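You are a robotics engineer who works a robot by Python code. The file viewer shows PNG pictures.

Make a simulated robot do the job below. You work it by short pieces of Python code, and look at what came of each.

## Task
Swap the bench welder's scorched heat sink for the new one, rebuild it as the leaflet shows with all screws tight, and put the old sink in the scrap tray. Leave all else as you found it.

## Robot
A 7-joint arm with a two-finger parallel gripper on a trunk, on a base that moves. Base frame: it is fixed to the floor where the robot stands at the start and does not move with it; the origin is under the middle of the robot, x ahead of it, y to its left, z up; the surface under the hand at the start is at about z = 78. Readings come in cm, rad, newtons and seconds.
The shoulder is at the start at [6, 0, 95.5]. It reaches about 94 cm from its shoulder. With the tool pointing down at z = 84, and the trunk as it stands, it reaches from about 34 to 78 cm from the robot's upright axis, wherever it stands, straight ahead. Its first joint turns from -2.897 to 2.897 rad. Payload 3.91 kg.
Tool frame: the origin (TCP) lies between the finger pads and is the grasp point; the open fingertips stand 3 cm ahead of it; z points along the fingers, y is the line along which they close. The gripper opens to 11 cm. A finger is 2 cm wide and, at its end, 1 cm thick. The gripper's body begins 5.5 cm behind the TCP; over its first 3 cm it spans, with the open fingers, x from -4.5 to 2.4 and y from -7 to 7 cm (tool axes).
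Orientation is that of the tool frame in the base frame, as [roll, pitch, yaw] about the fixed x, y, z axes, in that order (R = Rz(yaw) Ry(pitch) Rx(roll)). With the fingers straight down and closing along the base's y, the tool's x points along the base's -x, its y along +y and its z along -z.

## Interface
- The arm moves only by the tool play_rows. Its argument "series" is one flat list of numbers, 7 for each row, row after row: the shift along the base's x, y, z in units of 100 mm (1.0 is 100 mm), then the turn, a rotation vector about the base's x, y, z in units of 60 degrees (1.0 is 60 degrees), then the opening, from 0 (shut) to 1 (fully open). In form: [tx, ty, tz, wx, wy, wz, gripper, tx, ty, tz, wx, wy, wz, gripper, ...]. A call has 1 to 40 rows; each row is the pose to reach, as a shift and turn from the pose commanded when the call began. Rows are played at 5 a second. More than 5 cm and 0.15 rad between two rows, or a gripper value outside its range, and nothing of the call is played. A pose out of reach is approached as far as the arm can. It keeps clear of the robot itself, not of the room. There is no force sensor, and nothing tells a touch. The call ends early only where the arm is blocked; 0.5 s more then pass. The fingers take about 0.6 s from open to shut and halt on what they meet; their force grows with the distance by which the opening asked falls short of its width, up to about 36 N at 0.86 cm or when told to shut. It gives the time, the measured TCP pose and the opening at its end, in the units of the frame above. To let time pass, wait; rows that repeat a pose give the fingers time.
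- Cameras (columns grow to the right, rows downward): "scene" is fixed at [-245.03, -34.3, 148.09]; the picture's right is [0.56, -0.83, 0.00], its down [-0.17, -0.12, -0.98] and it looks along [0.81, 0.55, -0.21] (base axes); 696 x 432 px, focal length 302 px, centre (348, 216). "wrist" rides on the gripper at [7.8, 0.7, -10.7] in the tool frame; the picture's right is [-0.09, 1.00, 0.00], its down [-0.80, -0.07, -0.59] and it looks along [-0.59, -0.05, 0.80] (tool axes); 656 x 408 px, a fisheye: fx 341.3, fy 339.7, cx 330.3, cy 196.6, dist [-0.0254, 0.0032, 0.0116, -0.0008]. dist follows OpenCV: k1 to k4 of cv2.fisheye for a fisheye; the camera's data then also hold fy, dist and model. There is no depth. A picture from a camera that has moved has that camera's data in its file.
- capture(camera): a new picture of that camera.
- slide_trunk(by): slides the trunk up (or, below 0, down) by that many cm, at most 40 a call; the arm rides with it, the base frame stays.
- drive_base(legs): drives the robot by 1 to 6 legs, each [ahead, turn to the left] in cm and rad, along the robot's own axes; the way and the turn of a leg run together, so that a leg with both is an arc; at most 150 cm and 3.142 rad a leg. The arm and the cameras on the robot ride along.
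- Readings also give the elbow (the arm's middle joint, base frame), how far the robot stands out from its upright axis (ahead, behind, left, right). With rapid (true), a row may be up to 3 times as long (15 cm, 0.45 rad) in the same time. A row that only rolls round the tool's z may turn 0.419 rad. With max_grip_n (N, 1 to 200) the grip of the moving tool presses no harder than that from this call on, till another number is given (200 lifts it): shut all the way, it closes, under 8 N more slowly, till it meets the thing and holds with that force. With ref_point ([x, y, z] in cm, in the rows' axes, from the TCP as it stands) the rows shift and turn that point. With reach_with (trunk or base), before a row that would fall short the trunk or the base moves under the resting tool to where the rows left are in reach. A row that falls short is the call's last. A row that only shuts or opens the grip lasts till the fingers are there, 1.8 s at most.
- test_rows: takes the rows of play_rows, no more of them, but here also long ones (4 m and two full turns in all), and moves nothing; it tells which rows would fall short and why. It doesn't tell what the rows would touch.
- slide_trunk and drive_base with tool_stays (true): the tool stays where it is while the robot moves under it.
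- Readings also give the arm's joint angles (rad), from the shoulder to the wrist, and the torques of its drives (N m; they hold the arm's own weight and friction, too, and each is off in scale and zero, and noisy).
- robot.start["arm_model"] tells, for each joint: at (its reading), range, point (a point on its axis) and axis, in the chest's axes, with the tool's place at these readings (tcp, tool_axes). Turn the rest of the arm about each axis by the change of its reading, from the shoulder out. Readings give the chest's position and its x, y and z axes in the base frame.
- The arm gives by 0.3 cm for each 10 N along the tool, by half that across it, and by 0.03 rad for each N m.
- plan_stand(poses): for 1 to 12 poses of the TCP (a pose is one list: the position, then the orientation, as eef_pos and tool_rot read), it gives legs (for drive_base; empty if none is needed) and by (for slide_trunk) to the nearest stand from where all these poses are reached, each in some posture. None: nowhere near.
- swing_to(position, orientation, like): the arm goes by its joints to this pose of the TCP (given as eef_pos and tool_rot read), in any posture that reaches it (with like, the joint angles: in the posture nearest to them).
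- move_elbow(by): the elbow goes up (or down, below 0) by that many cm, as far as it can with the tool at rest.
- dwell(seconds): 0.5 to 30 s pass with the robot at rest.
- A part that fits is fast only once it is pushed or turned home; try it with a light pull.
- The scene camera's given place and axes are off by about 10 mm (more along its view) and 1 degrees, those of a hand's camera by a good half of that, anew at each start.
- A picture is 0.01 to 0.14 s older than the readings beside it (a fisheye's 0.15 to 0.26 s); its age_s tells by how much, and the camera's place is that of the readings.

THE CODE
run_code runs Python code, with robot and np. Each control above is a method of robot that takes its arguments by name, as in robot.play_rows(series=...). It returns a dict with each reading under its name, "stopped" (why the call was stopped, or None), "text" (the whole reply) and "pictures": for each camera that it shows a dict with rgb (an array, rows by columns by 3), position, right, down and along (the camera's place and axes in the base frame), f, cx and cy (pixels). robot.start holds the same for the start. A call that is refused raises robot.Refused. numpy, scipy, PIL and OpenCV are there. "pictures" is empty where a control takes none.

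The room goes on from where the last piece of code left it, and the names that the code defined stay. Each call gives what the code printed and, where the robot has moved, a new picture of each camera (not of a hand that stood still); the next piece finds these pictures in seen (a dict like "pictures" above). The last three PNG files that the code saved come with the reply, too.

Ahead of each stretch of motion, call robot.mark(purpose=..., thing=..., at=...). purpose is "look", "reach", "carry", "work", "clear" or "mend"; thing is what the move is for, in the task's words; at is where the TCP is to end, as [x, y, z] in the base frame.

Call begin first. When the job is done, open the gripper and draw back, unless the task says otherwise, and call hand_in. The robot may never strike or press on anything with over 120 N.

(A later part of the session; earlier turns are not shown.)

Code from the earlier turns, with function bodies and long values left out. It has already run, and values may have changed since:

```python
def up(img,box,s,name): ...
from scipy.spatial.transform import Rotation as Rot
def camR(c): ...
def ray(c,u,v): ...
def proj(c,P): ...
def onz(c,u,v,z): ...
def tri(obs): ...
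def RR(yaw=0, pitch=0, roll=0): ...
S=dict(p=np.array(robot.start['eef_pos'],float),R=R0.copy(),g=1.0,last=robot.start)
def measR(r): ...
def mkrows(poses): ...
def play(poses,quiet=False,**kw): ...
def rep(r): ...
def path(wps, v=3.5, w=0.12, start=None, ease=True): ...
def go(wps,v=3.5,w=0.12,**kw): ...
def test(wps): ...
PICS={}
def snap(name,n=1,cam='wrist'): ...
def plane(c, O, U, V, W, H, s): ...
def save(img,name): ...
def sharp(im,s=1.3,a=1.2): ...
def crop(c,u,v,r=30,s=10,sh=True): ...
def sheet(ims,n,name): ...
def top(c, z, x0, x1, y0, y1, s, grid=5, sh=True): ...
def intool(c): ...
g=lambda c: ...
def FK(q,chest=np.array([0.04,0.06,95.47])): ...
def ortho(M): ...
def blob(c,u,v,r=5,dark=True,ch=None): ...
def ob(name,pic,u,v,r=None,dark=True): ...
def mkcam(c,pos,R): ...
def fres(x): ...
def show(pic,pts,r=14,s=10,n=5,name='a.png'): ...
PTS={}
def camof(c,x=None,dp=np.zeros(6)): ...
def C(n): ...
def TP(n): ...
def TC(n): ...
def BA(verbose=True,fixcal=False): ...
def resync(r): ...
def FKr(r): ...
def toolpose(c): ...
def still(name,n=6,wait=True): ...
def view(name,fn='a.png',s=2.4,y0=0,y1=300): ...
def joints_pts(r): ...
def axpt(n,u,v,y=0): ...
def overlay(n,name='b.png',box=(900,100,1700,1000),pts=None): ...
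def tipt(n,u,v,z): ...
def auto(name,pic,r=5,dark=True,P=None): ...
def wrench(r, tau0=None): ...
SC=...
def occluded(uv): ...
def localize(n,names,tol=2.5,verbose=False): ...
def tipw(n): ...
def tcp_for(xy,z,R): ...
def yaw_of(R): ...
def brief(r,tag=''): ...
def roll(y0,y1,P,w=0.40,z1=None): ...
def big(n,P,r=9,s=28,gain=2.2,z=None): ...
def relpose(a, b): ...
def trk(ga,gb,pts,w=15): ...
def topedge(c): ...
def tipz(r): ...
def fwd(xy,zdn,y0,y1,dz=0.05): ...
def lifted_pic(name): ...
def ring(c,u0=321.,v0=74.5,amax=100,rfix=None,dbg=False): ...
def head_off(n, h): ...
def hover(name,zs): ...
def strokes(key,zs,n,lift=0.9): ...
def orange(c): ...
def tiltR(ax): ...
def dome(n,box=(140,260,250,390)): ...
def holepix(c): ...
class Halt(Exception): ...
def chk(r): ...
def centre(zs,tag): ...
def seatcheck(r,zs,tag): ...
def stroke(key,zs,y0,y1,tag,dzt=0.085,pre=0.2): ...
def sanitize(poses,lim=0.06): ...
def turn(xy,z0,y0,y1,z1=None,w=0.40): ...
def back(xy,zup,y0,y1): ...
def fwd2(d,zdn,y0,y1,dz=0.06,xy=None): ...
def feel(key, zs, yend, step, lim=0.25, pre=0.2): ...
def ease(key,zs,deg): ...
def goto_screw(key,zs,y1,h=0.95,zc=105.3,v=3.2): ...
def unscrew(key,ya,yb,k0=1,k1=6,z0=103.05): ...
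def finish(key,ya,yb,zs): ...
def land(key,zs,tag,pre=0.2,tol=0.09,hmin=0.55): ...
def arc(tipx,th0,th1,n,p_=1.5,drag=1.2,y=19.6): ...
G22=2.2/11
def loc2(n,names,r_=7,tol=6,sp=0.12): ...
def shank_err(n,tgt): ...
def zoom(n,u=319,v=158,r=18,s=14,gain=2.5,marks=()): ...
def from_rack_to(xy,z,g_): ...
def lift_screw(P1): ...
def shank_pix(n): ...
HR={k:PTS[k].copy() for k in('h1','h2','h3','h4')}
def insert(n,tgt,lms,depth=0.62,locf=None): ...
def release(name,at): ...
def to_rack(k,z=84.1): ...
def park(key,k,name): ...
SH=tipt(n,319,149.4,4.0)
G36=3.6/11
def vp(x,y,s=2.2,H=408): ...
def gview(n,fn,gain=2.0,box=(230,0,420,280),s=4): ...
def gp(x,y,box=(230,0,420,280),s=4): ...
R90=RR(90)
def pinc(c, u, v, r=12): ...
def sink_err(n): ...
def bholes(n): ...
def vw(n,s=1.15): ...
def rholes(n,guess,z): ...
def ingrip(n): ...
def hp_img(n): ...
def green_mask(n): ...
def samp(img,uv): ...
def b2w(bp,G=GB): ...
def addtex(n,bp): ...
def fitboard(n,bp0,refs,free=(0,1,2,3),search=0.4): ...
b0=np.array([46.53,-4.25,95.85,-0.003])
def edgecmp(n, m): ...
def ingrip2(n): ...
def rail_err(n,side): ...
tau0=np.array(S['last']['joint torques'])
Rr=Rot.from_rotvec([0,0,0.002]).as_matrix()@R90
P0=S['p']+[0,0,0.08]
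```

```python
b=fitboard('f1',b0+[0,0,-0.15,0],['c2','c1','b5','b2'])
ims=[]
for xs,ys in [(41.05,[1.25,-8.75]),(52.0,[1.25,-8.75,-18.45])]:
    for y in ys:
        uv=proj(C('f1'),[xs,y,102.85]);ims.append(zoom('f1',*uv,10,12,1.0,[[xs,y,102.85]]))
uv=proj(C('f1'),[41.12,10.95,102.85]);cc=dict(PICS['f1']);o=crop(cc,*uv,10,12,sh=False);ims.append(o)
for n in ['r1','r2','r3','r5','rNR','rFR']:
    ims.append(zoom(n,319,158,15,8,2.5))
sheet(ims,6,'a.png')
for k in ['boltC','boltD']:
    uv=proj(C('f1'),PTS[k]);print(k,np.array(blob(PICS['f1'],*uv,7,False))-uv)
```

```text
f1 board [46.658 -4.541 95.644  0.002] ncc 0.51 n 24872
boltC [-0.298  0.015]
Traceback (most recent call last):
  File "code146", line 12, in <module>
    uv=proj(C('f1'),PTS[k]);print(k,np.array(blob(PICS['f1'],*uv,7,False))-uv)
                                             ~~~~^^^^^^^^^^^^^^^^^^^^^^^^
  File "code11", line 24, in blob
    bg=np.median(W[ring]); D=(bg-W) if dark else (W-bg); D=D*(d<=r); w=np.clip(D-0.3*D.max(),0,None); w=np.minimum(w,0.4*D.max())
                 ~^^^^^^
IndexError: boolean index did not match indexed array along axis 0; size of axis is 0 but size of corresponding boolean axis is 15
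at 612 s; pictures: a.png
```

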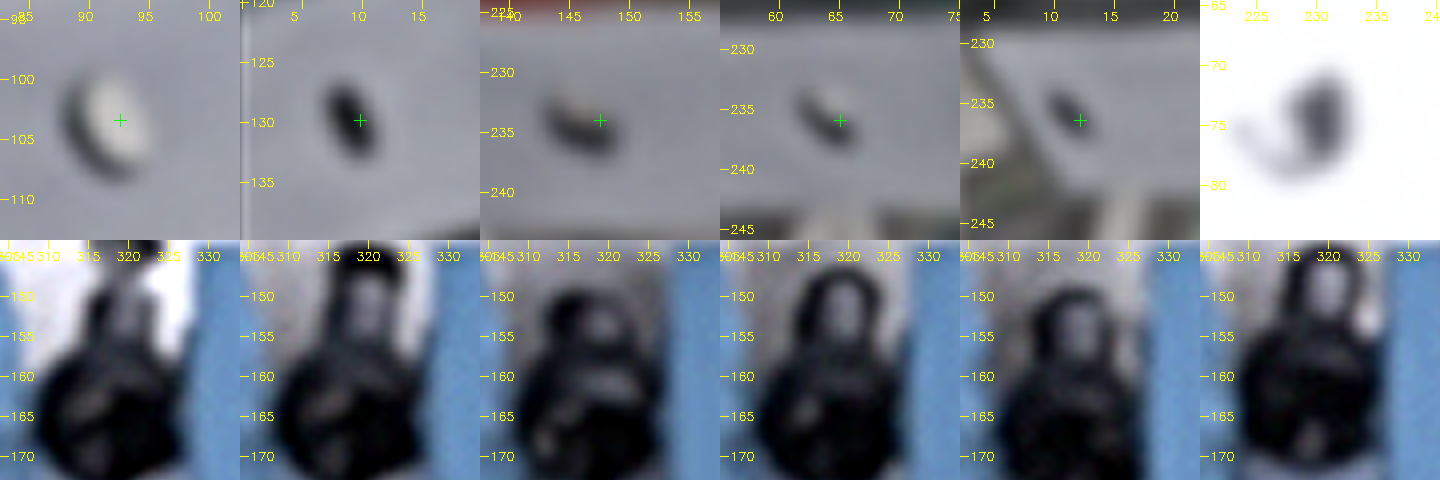

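```python
R0y=RR(0)
go([((44.6,21.5,107),R0y,G22),((44.7,23.7,98),R0y,G22),((44.7,23.8,87),R0y,G22),((44.7,23.8,84.2),R0y,G22,1.4)],v=3.4)
c=still('g1');view('g1','a.png',2.2,0,408)
def head_xy(n,xy,z,r=12):
    uv=proj(C(n),np.r_[xy,z]);o=blob(PICS[n],*uv,r,True);return onz(C(n),*o,z),o
for k in HR:
    try: print(k,head_xy('g1',HR[k][:2],79.9))
    except Exception as e: print(k,e)
sheet([zoom('g1',*proj(C('g1'),np.r_[HR['h1'][:2],79.95]),20,10,1.5,[np.r_[HR['h1'][:2],79.95],HR['h1']])],1,'b.png')
print(S['last']['joint angles'],S['last']['elbow'])
```

```text
t 614.5 pos [44.74, 23.75, 84.34] err [ 0.04 -0.05  0.14] roterr [-0.005 -0.003  0.001] w 2.22 
 q [1.557, -1.082, 1.915, 2.206, 1.332, 1.021, -0.466] tau [0.16, 15.42, -6.6, -1.99, 0.08, 0.0, 0.02]
g1 pose [44.701 23.786 84.281] err [ 0.001 -0.014  0.081] roterr [-0.003 -0.003 -0.   ] w 2.22 tau [-0.16, 16.48, -7.14, -1.92, -0.04, 0.05, 0.02]
h1 (array([44.726, 23.755, 79.9  ]), (np.float64(318.82), np.float64(148.43)))
h2 (array([44.763, 27.724, 79.9  ]), (np.float64(399.69), np.float64(143.77)))
h3 (array([44.79 , 31.792, 79.9  ]), (np.float64(475.56), np.float64(141.05)))
h4 (array([44.738, 35.825, 79.9  ]), (np.float64(538.67), np.float64(138.94)))
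[1.557, -1.082, 1.916, 2.206, 1.333, 1.021, -0.466] [16.07, 34.24, 122.17]
at 615 s; pictures: scene, wrist, a.png, b.png
```

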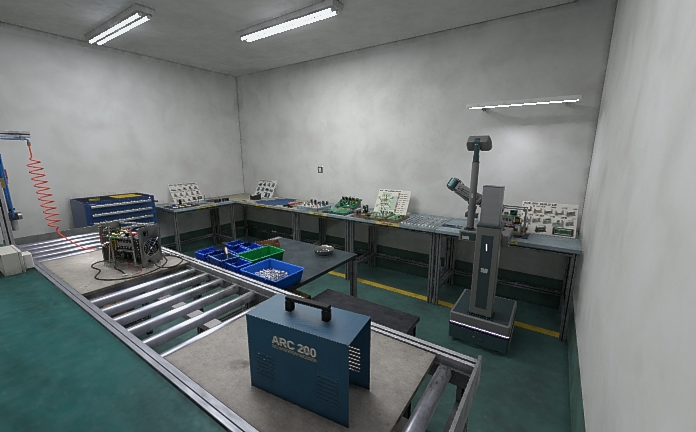

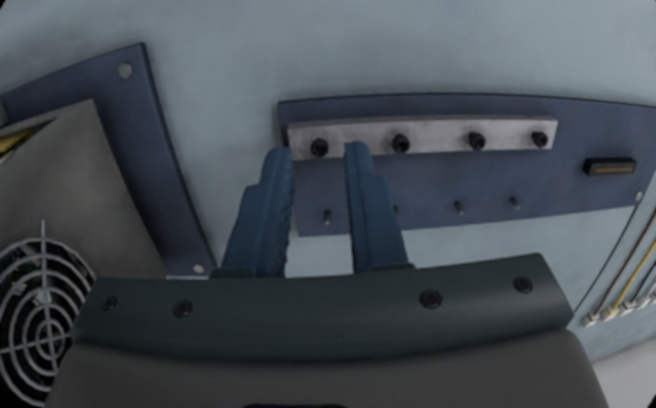

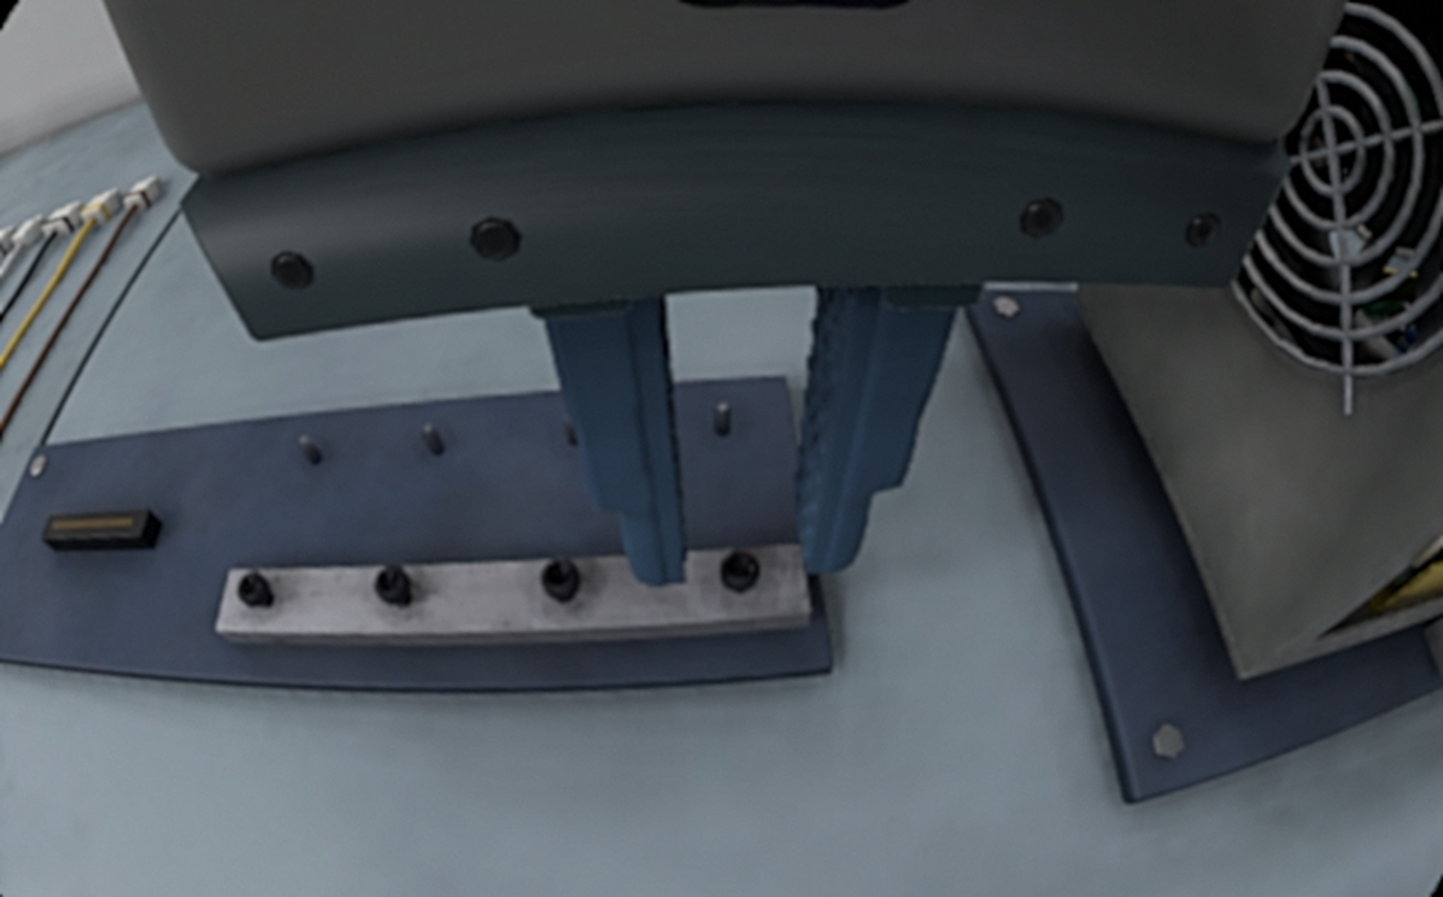

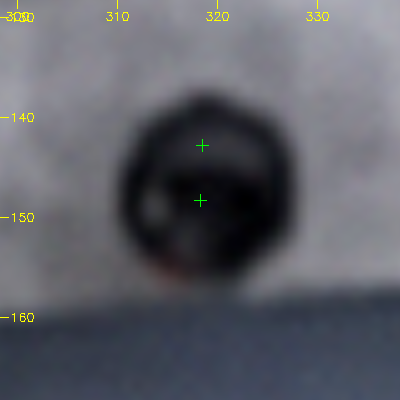

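```python
def pick_screw(n,k,zt=82.62):
    xy,o=head_xy(n,HR[k][:2],79.9);P,R=TP(n);d=xy[:2]-(P+R@[0,0,P[2]-79.9])[:2];print('  head',xy,'d',d)
    if np.linalg.norm(d)>0.6: raise Halt('head far off')
    P1=S['p']+np.r_[0.7*d,0];P1[2]=zt
    play(path([(P1,None,G22,0.6)])+[(P1,S['R'],G22)],quiet=True)
    r=play([(P1,S['R'],0)],max_grip_n=10,quiet=True)
    c=still(n+'p')
    if not 0.7<c['w']<1.0: raise Halt('pinch')
    return P1
P1=pick_screw('g1','h1')
robot.mark(purpose='carry',thing='screw',at=[41.13,10.95,106.1])
lift_screw(P1)
c=still('g2')
sheet([zoom(n,319,158,20,12,2.5) for n in ['g1p','g2','r2']],3,'b.png')
```

```text
head [44.726 23.755 79.9  ] d [ 0.014 -0.019]
g1p pose [44.668 23.695 82.602] err [-0.042 -0.092 -0.018] roterr [-0.005 -0.005 -0.   ] w 0.83 tau [0.16, 16.57, -6.99, -1.78, -0.06, 0.13, 0.0]
  lifted w 0.83 [44.6, 23.73, 84.6]
g2 pose [44.572 23.789 84.506] err [-0.138  0.003 -0.114] roterr [-0.004 -0.003  0.   ] w 0.83 tau [-0.01, 15.81, -6.81, -2.13, -0.02, 0.04, -0.01]
at 619 s; pictures: scene, wrist, b.png
```

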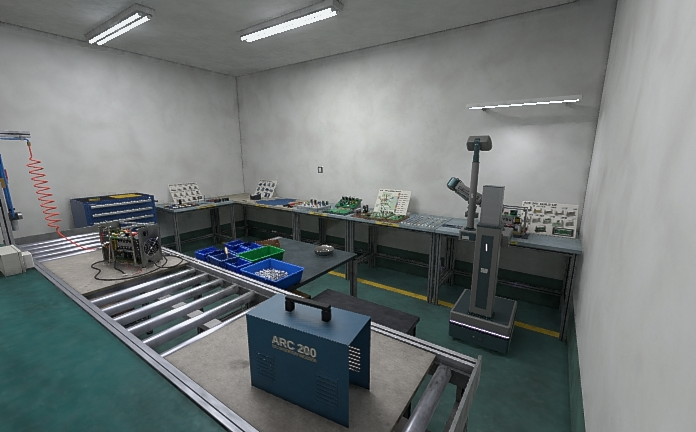

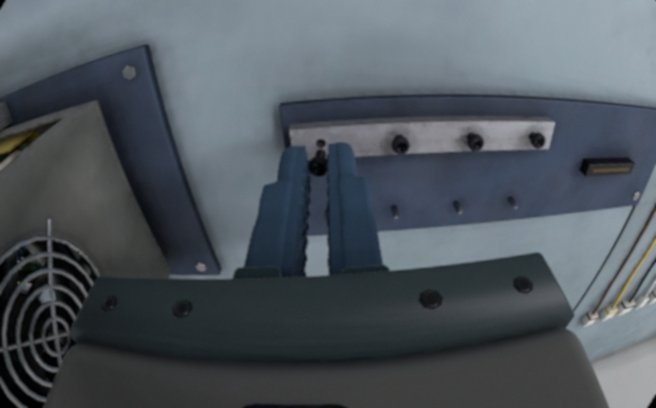

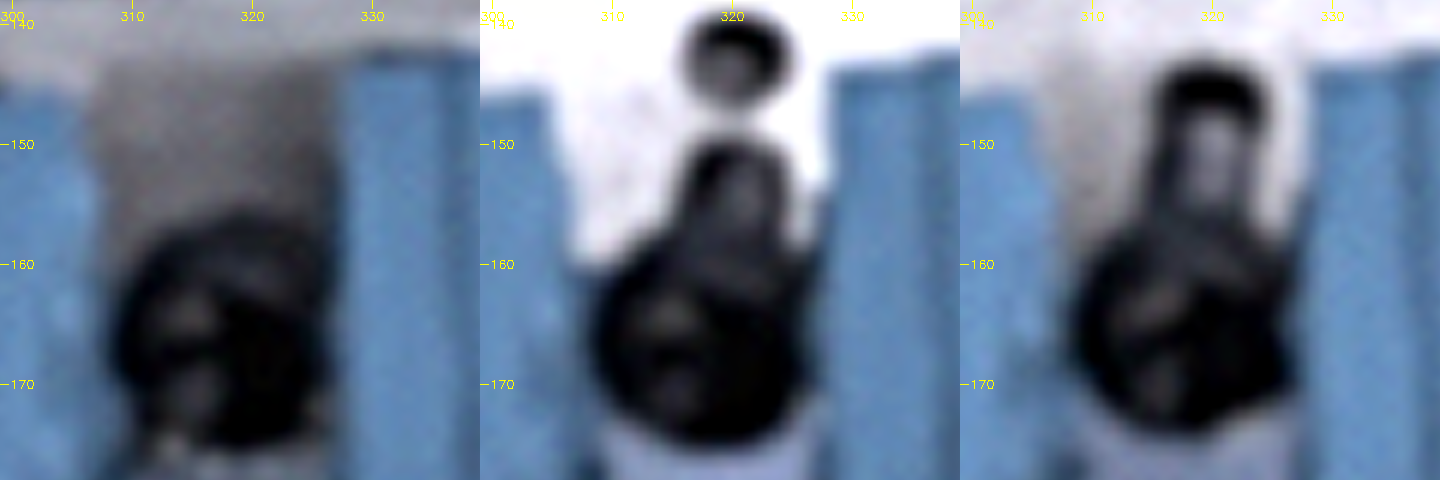

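```python
print(tipt('g2',319.9,153,3.87),tipt('g2',318,166.2,2.7))
SH=tipt('g2',319.9,153,3.87)
def to_hole(k,z=107.75):
    P=S['p'];xy=SC[k]
    wps=[([P[0],max(P[1]-1,22.5),P[2]+5],R0y,0,2.5),([P[0]+(xy[0]-P[0])*.15,21.5,104],R0y,0,3.6),([P[0]+(xy[0]-P[0])*(.6 if xy[1]>0 else .2),16,109.8],R0y,0,3.2)]
    if xy[1]<0: wps.append(([xy[0]+(P[0]-xy[0])*.1,xy[1]+4,109.8],R0y,0,3.6))
    wps+=[([xy[0],xy[1],z+0.9],R0y,0,2.0),([xy[0],xy[1],z],R0y,0,0.5)]
    return go(wps,quiet=True)
to_hole('NL')
c=still('g3');view('g3','a.png',2.2,0,408)
sheet([zoom('g3',319,152,22,14,g_,[np.r_[SC['NL'],102.85]]) for g_ in (1.0,2.5)],2,'b.png')
print(S['last']['joint angles'],S['last']['elbow'])
```

```text
[0.004 0.042 3.87 ] [-0.023 -0.031  2.7  ]
g3 pose [ 41.159  10.844 107.781] err [ 0.029 -0.126  0.031] roterr [-0.005 -0.003 -0.   ] w 0.83 tau [0.03, 8.61, -5.22, -5.49, -0.04, 0.05, 0.01]
[1.283, -0.744, 1.145, 2.265, 0.689, 1.306, -0.471] [9.17, 24.43, 134.5]
at 624 s; pictures: scene, wrist, a.png, b.png
```

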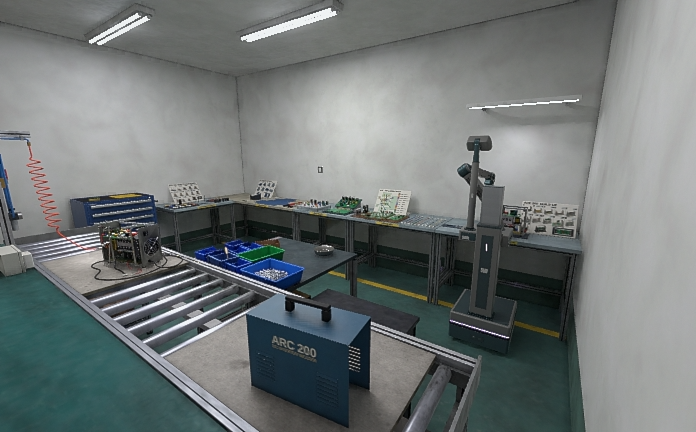

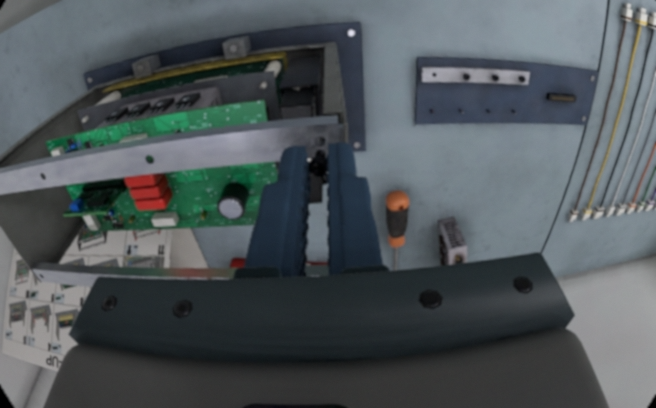

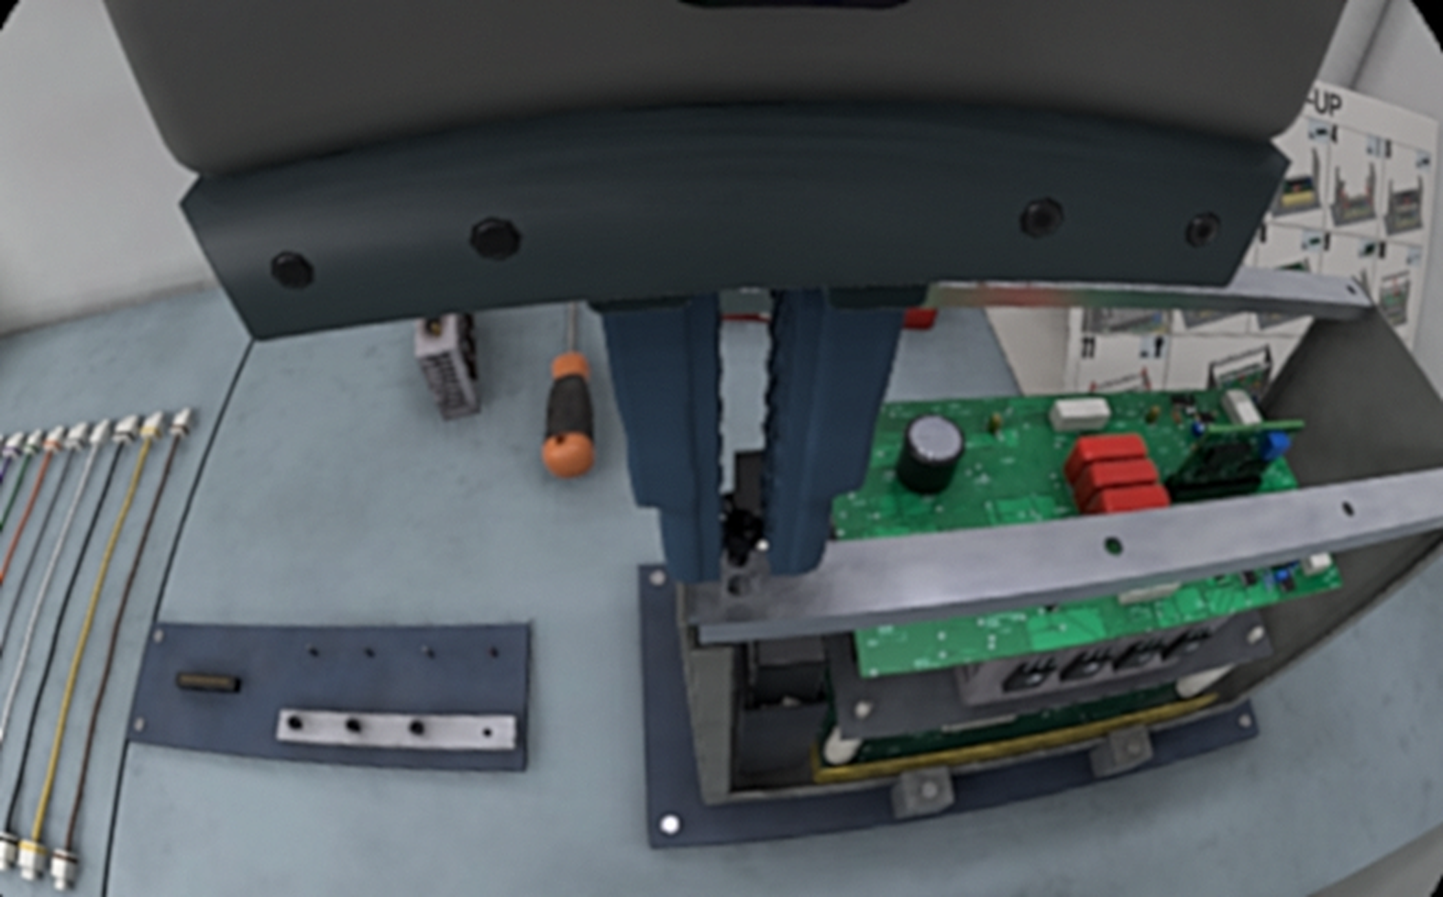

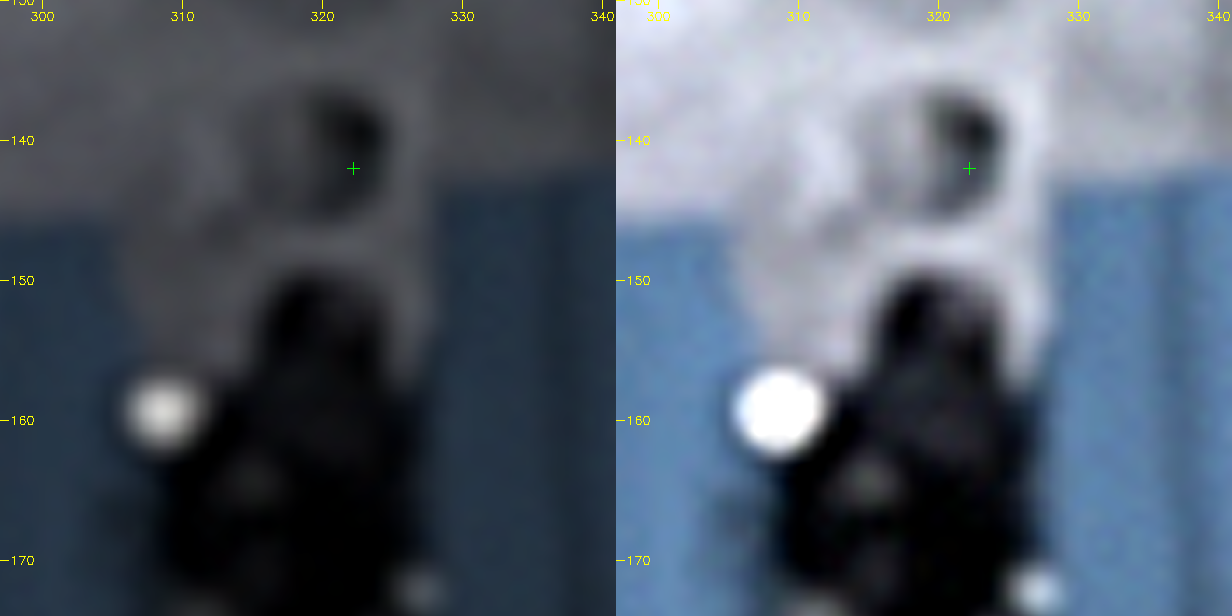

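```python
ZR=102.85
def tipnow(n): 
    P,R=TP(n);return P+R@SH
H=onz(C('g3'),319.3,141.0,ZR);L=onz(C('g3'),323.3,139.8,ZR-0.14);E=tipnow('g3');print(H,L,E)
tg=H+[0,0.04,0];d=tg-E
go([(S['p']+np.r_[0.7*d[:2],d[2]+0.3],None,0,0.25)],quiet=True,max_grip_n=18)
c=still('g4');print(tipnow('g4'))
sheet([zoom('g4',319,152,16,18,g_,[H,L]) for g_ in (1.5,3)],2,'b.png')
```

```text
[ 41.058  10.829 102.85 ] [ 41.078  11.026 102.71 ] [ 41.167  10.867 103.911]
g4 pose [ 40.999  10.825 106.967] err [-0.055 -0.146 -0.022] roterr [-0.005 -0.004 -0.001] w 0.78 tau [0.07, 8.34, -5.17, -5.5, -0.03, 0.06, -0.02]
[ 41.009  10.848 103.097]
at 625 s; pictures: scene, wrist, b.png
```

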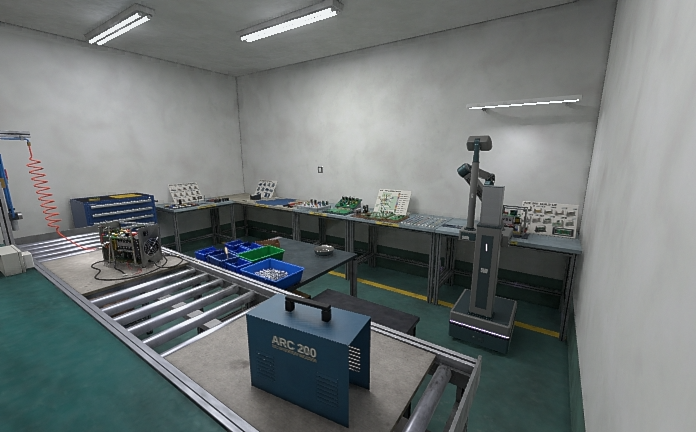

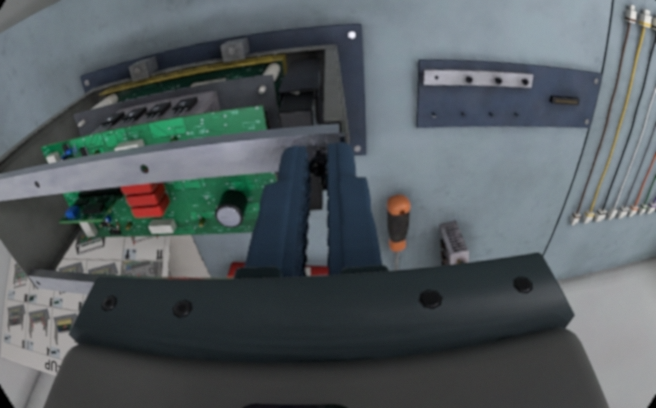

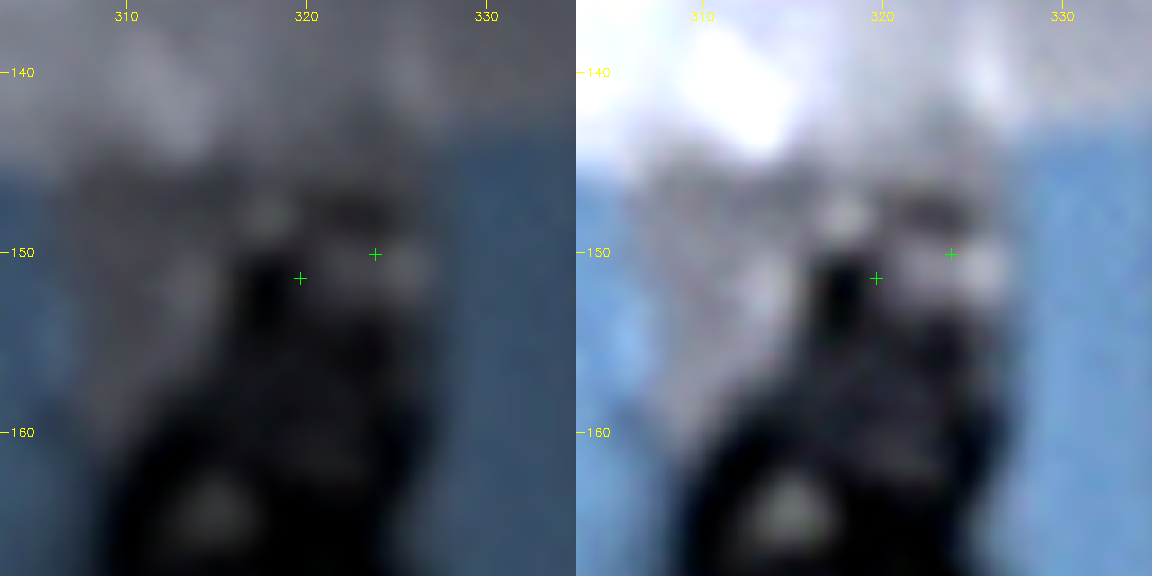

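```python
tau0=np.array(S['last']['joint torques'])
go([(S['p']+[0.035,0.0,-0.42],None,0,0.15)],quiet=True)
c=still('g5');print(tipnow('g5'),wrench(S['last'],tau0))
sheet([zoom(n,319,152,22,14,2.0,[H,L]) for n in ('g4','g5')],2,'b.png')
```

```text
g5 pose [ 40.873  10.913 106.582] err [-0.216 -0.058  0.013] roterr [-0.005 -0.004 -0.   ] w 0.78 tau [-0.01, 8.43, -4.3, -4.98, 0.08, 0.15, 0.0]
[ 40.887  10.934 102.712] [ 1.353  0.788 -3.    -0.025  0.305 -0.022]
at 627 s; pictures: scene, wrist, b.png
```

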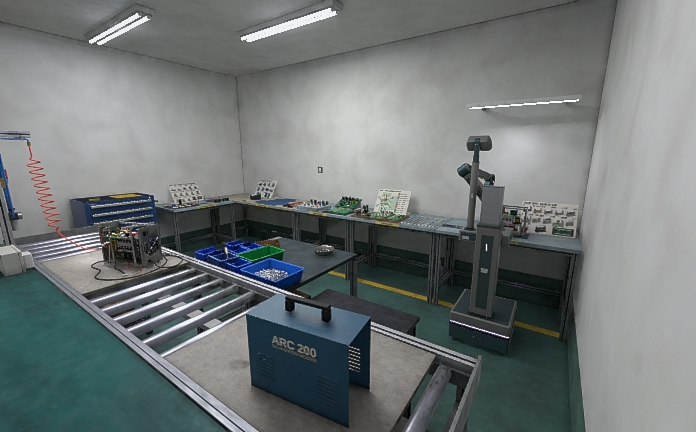

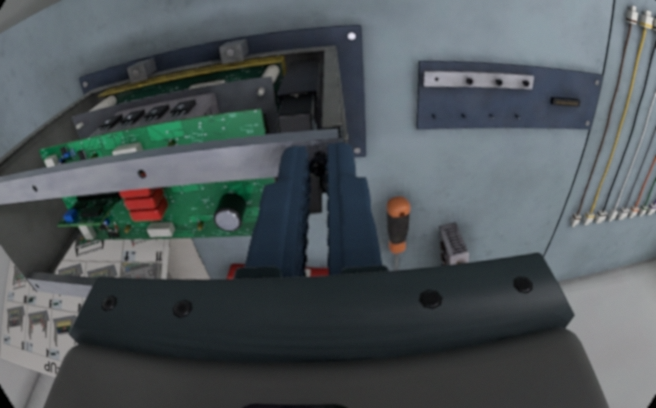

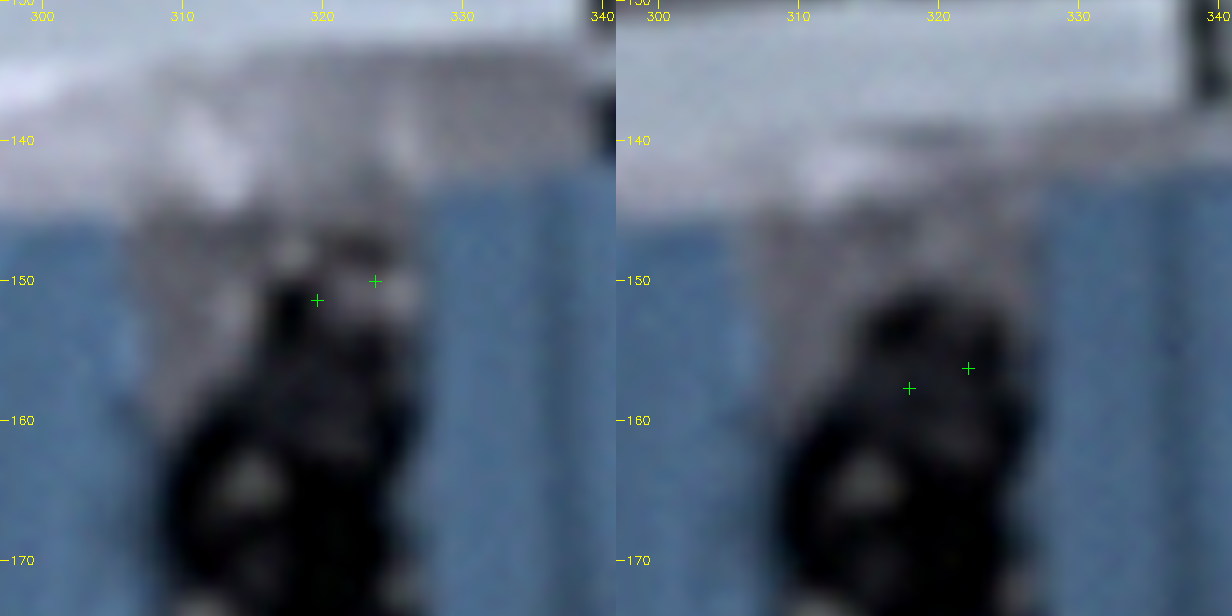

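```python
def railobs(n,xs=41.07):
    b=fitboard(n,b0+[0.05,-0.15,-0.15,0],['c2','c1','b5','b2'],free=(0,1,2));out=[]
    for y in [1.15,-8.85]:
        uv=proj(C(n),[xs,y,ZR]);o=blob(PICS[n],*uv,7,True);out.append(onz(C(n),*o,b[2]+7.15)-b[:3])
    print('   spare holes from board',np.round(out,3).tolist(),'tip from board',tipnow(n)-b[:3]);return b
for n in ['g3','g4','g5']: railobs(n)
go([(S['p']+[0.03,0.17,-0.03],None,0,0.06)],quiet=True)
c=still('g6');print(tipnow('g6'),wrench(S['last'],tau0));railobs('g6')
sheet([zoom(n,324,148,22,14,2.0) for n in ('g5','g6')],2,'b.png')
```

```text
g3 board [46.628 -4.525 95.678 -0.003] ncc 0.48 n 24556
   spare holes from board [[-5.571, 5.631, 7.15], [-5.604, -4.391, 7.15]] tip from board [-5.461 15.392  8.233]
g4 board [46.551 -4.504 95.76  -0.003] ncc 0.48 n 23344
   spare holes from board [[-5.582, 5.646, 7.15], [-5.618, -4.364, 7.15]] tip from board [-5.541 15.352  7.337]
g5 board [46.579 -4.507 95.676 -0.003] ncc 0.47 n 23334
   spare holes from board [[-5.604, 5.659, 7.15], [-5.616, -4.357, 7.15]] tip from board [-5.692 15.442  7.036]
g6 pose [ 40.92   11.024 106.59 ] err [-0.199 -0.117  0.051] roterr [-0.006 -0.003 -0.001] w 0.78 tau [-0.46, 8.71, -3.83, -5.11, 0.32, 0.2, 0.03]
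[ 40.93   11.042 102.72 ] [ 1.868  2.285 -3.777 -0.088  0.347 -0.051]
g6 board [46.615 -4.488 95.677 -0.003] ncc 0.47 n 23471
   spare holes from board [[-5.605, 5.729, 7.15], [-5.63, -4.272, 7.15]] tip from board [-5.685 15.53   7.043]
at 628 s; pictures: scene, wrist, b.png
```

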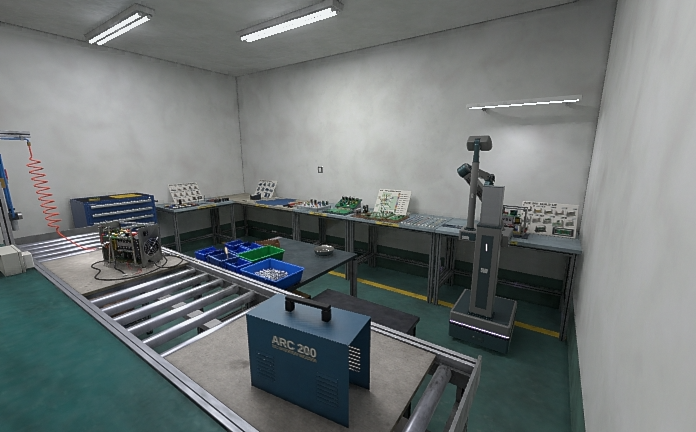

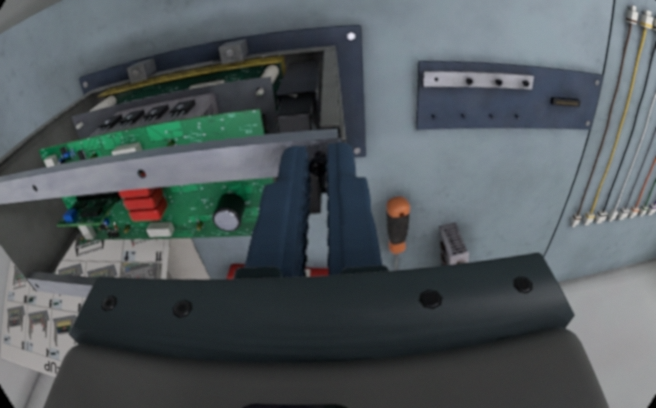

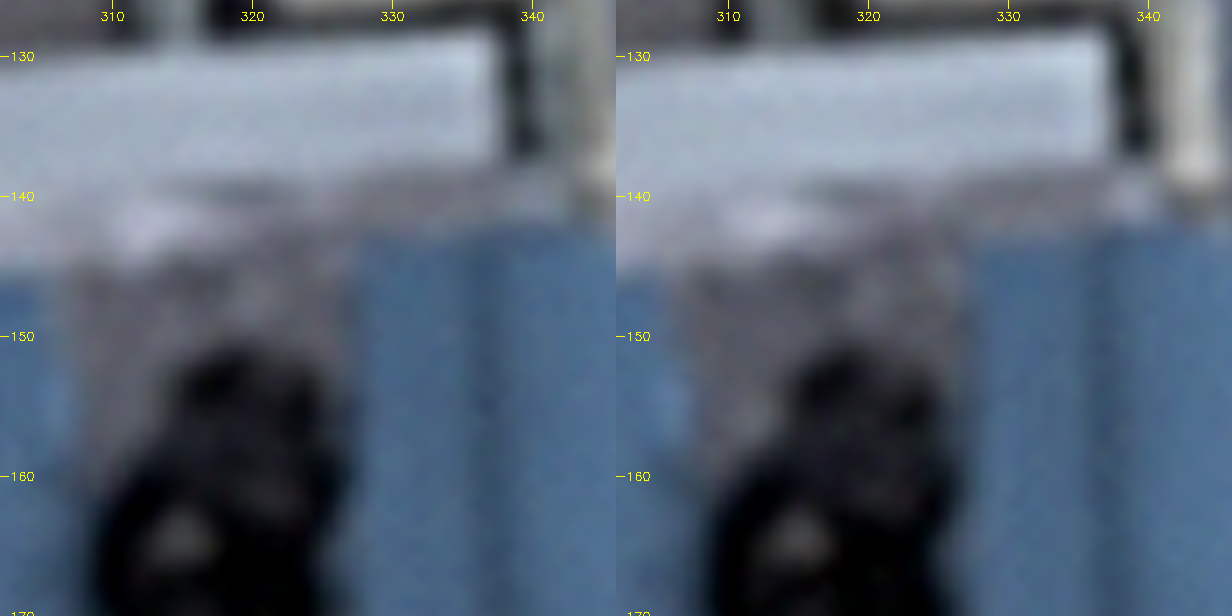

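```python
go([(S['p']+[0.1,0.0,-0.06],None,0,0.06)],quiet=True)
c=still('g7');print(tipnow('g7'),wrench(S['last'],tau0));railobs('g7')
sheet([zoom(n,324,148,22,14,2.0) for n in ('g6','g7')],2,'b.png')
```

```text
g7 pose [ 40.948  11.066 106.582] err [-0.271 -0.075  0.103] roterr [-0.006 -0.003 -0.001] w 0.78 tau [-0.14, 8.69, -3.99, -5.14, 0.38, -0.06, 0.0]
[ 40.957  11.085 102.711] [ 2.722  1.478 -4.422  0.021  0.259 -0.02 ]
g7 board [46.616 -4.473 95.692 -0.003] ncc 0.48 n 23560
   spare holes from board [[-5.614, 5.77, 7.15], [-5.646, -4.229, 7.15]] tip from board [-5.66  15.558  7.019]
at 629 s; pictures: scene, wrist, b.png
```

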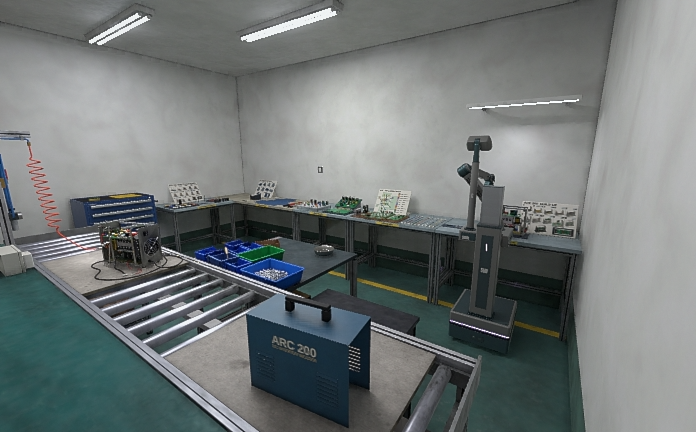

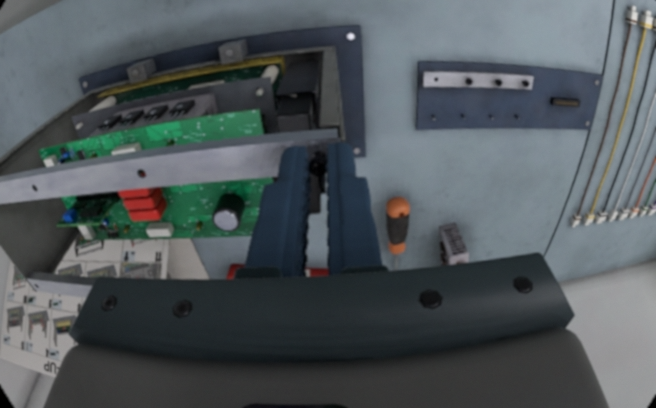

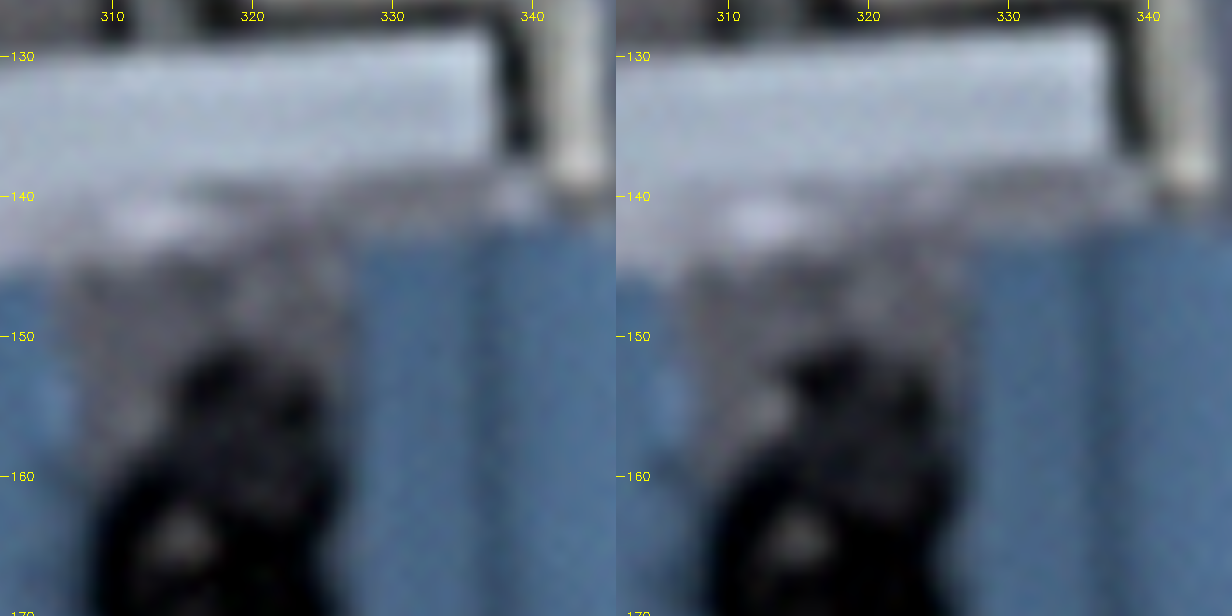

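```python
go([(S['p']+[0.0,-0.02,0.09],None,0,0.09)],quiet=True)
c=still('g8');print(tipnow('g8'),wrench(S['last'],tau0));railobs('g8')
sheet([zoom(n,324,148,22,14,2.0) for n in ('g7','g8')],2,'b.png')
```

```text
g8 pose [ 41.09   11.142 106.563] err [-0.129  0.021 -0.006] roterr [-0.005 -0.004 -0.001] w 0.78 tau [-0.18, 8.72, -4.86, -5.41, 0.16, 0.0, -0.01]
[ 41.099  11.165 102.692] [ 0.351  0.595 -1.217  0.033 -0.068 -0.008]
g8 board [46.575 -4.491 95.675 -0.003] ncc 0.48 n 23657
   spare holes from board [[-5.573, 5.862, 7.15], [-5.622, -4.13, 7.15]] tip from board [-5.476 15.656  7.017]
at 630 s; pictures: scene, wrist, b.png
```

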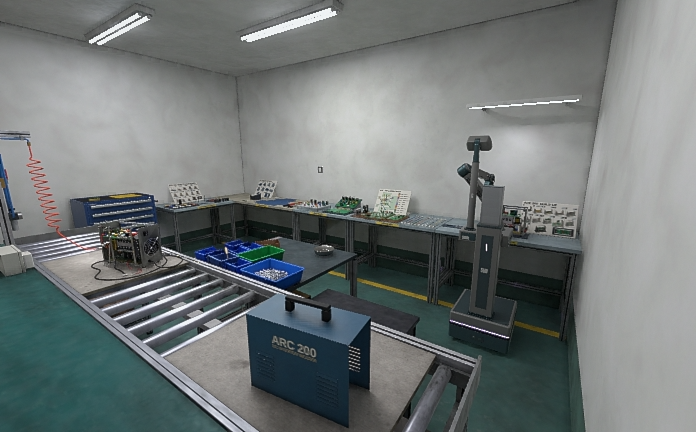

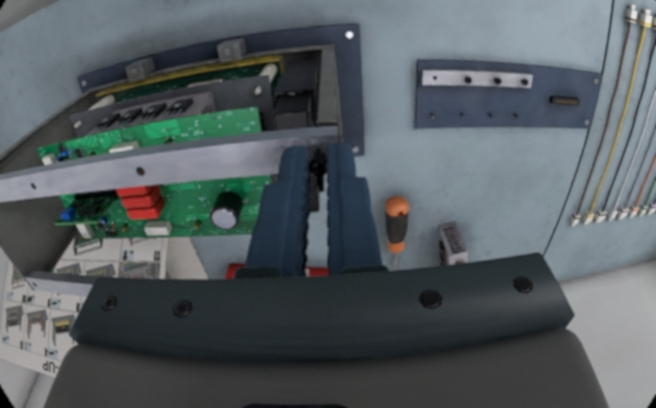

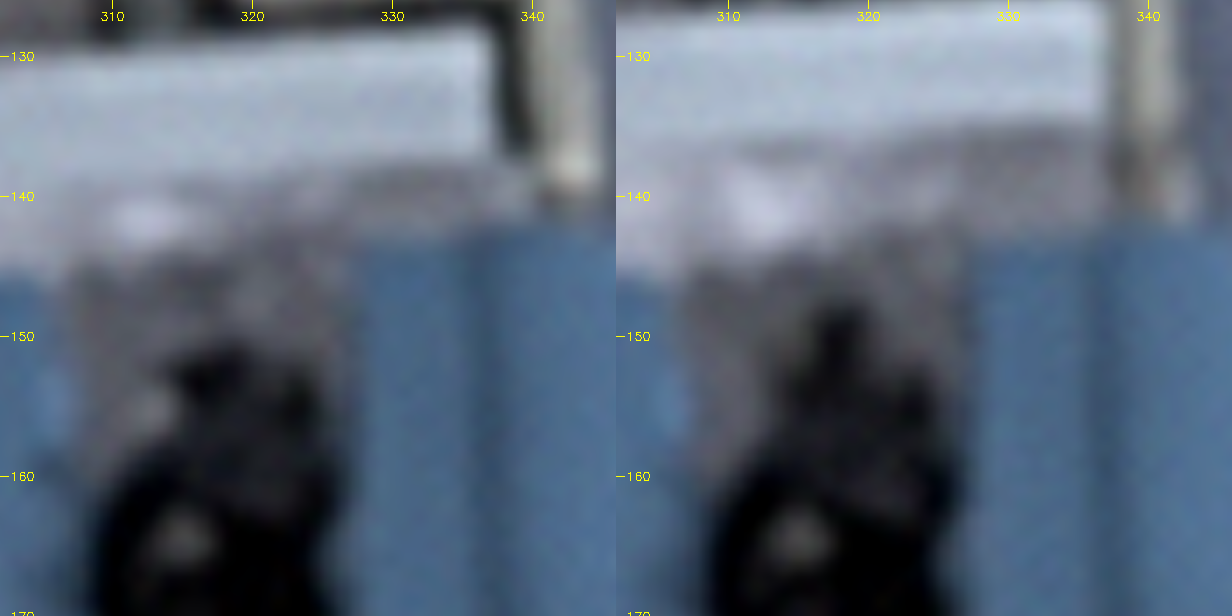

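```python
go([(S['p']+[-0.02,-0.12,-0.05],None,0,0.04)],quiet=True)
c=still('g9');print(tipnow('g9'),wrench(S['last'],tau0));railobs('g9')
sheet([zoom(n,324,148,22,14,2.0) for n in ('g8','g9')],2,'b.png')
```

```text
g9 pose [ 41.111  10.916 106.532] err [-0.088 -0.085  0.013] roterr [-0.004 -0.004 -0.001] w 0.78 tau [-0.01, 8.59, -5.19, -5.58, -0.07, 0.04, 0.0]
[ 41.123  10.944 102.662] [ 0.079  0.057  0.25  -0.057  0.022 -0.019]
g9 board [46.563 -4.513 95.731 -0.003] ncc 0.48 n 23419
   spare holes from board [[-5.573, 5.856, 7.15], [-5.624, -4.131, 7.15]] tip from board [-5.44  15.458  6.93 ]
at 632 s; pictures: scene, wrist, b.png
```

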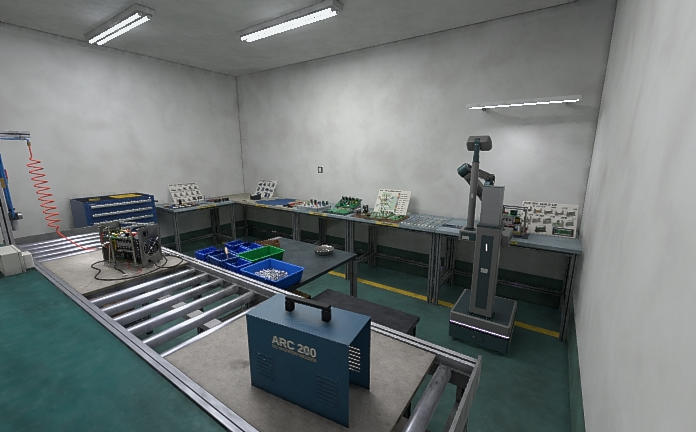

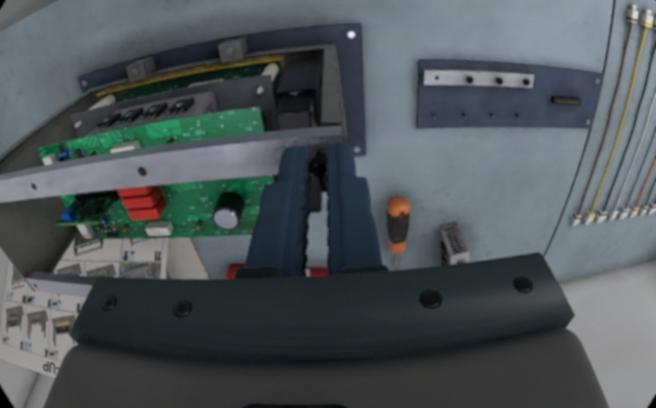

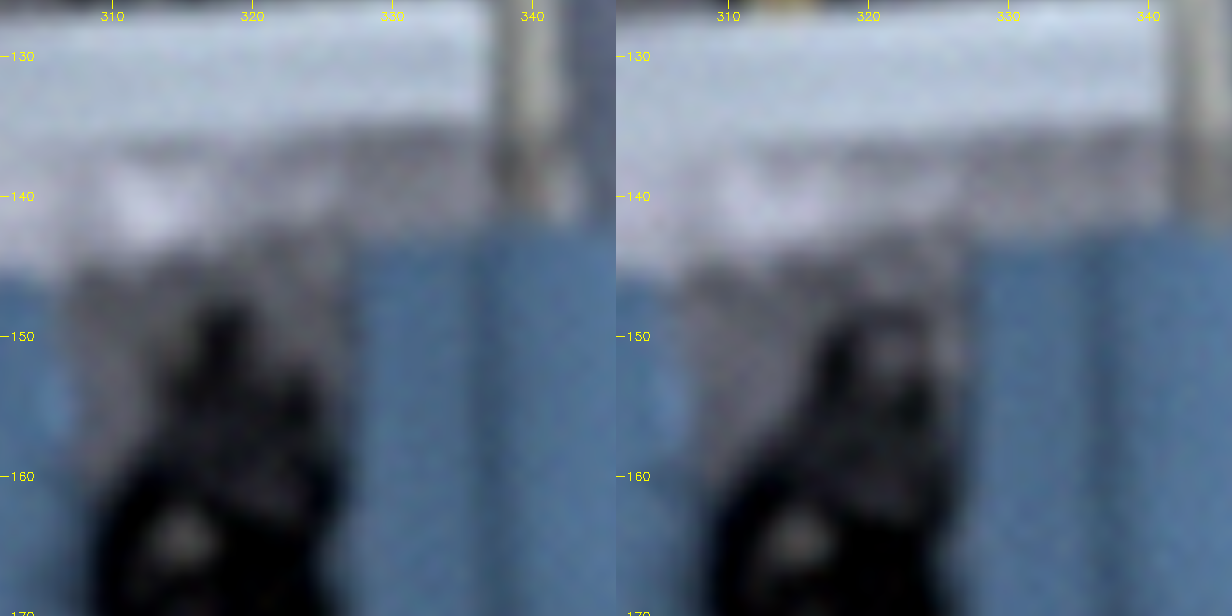

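```python
go([(S['p']+[-0.03,0.02,-0.42],None,0,0.14)],quiet=True)
c=still('g10');print(tipnow('g10'),wrench(S['last'],tau0));railobs('g10')
sheet([zoom(n,320,155,22,14,2.0) for n in ('g9','g10')],2,'b.png')
```

```text
g10 pose [ 41.15   11.015 106.161] err [-0.019 -0.006  0.062] roterr [-0.004 -0.004 -0.001] w 0.78 tau [0.12, 8.78, -5.03, -5.49, -0.03, 0.05, 0.01]
[ 41.16  11.04 102.29] [ 1.016 -0.077 -0.495  0.011  0.206 -0.029]
g10 board [46.617 -4.509 95.723 -0.003] ncc 0.48 n 23478
   spare holes from board [[-5.573, 5.848, 7.15], [-5.627, -4.182, 7.15]] tip from board [-5.457 15.549  6.567]
at 633 s; pictures: scene, wrist, b.png
```

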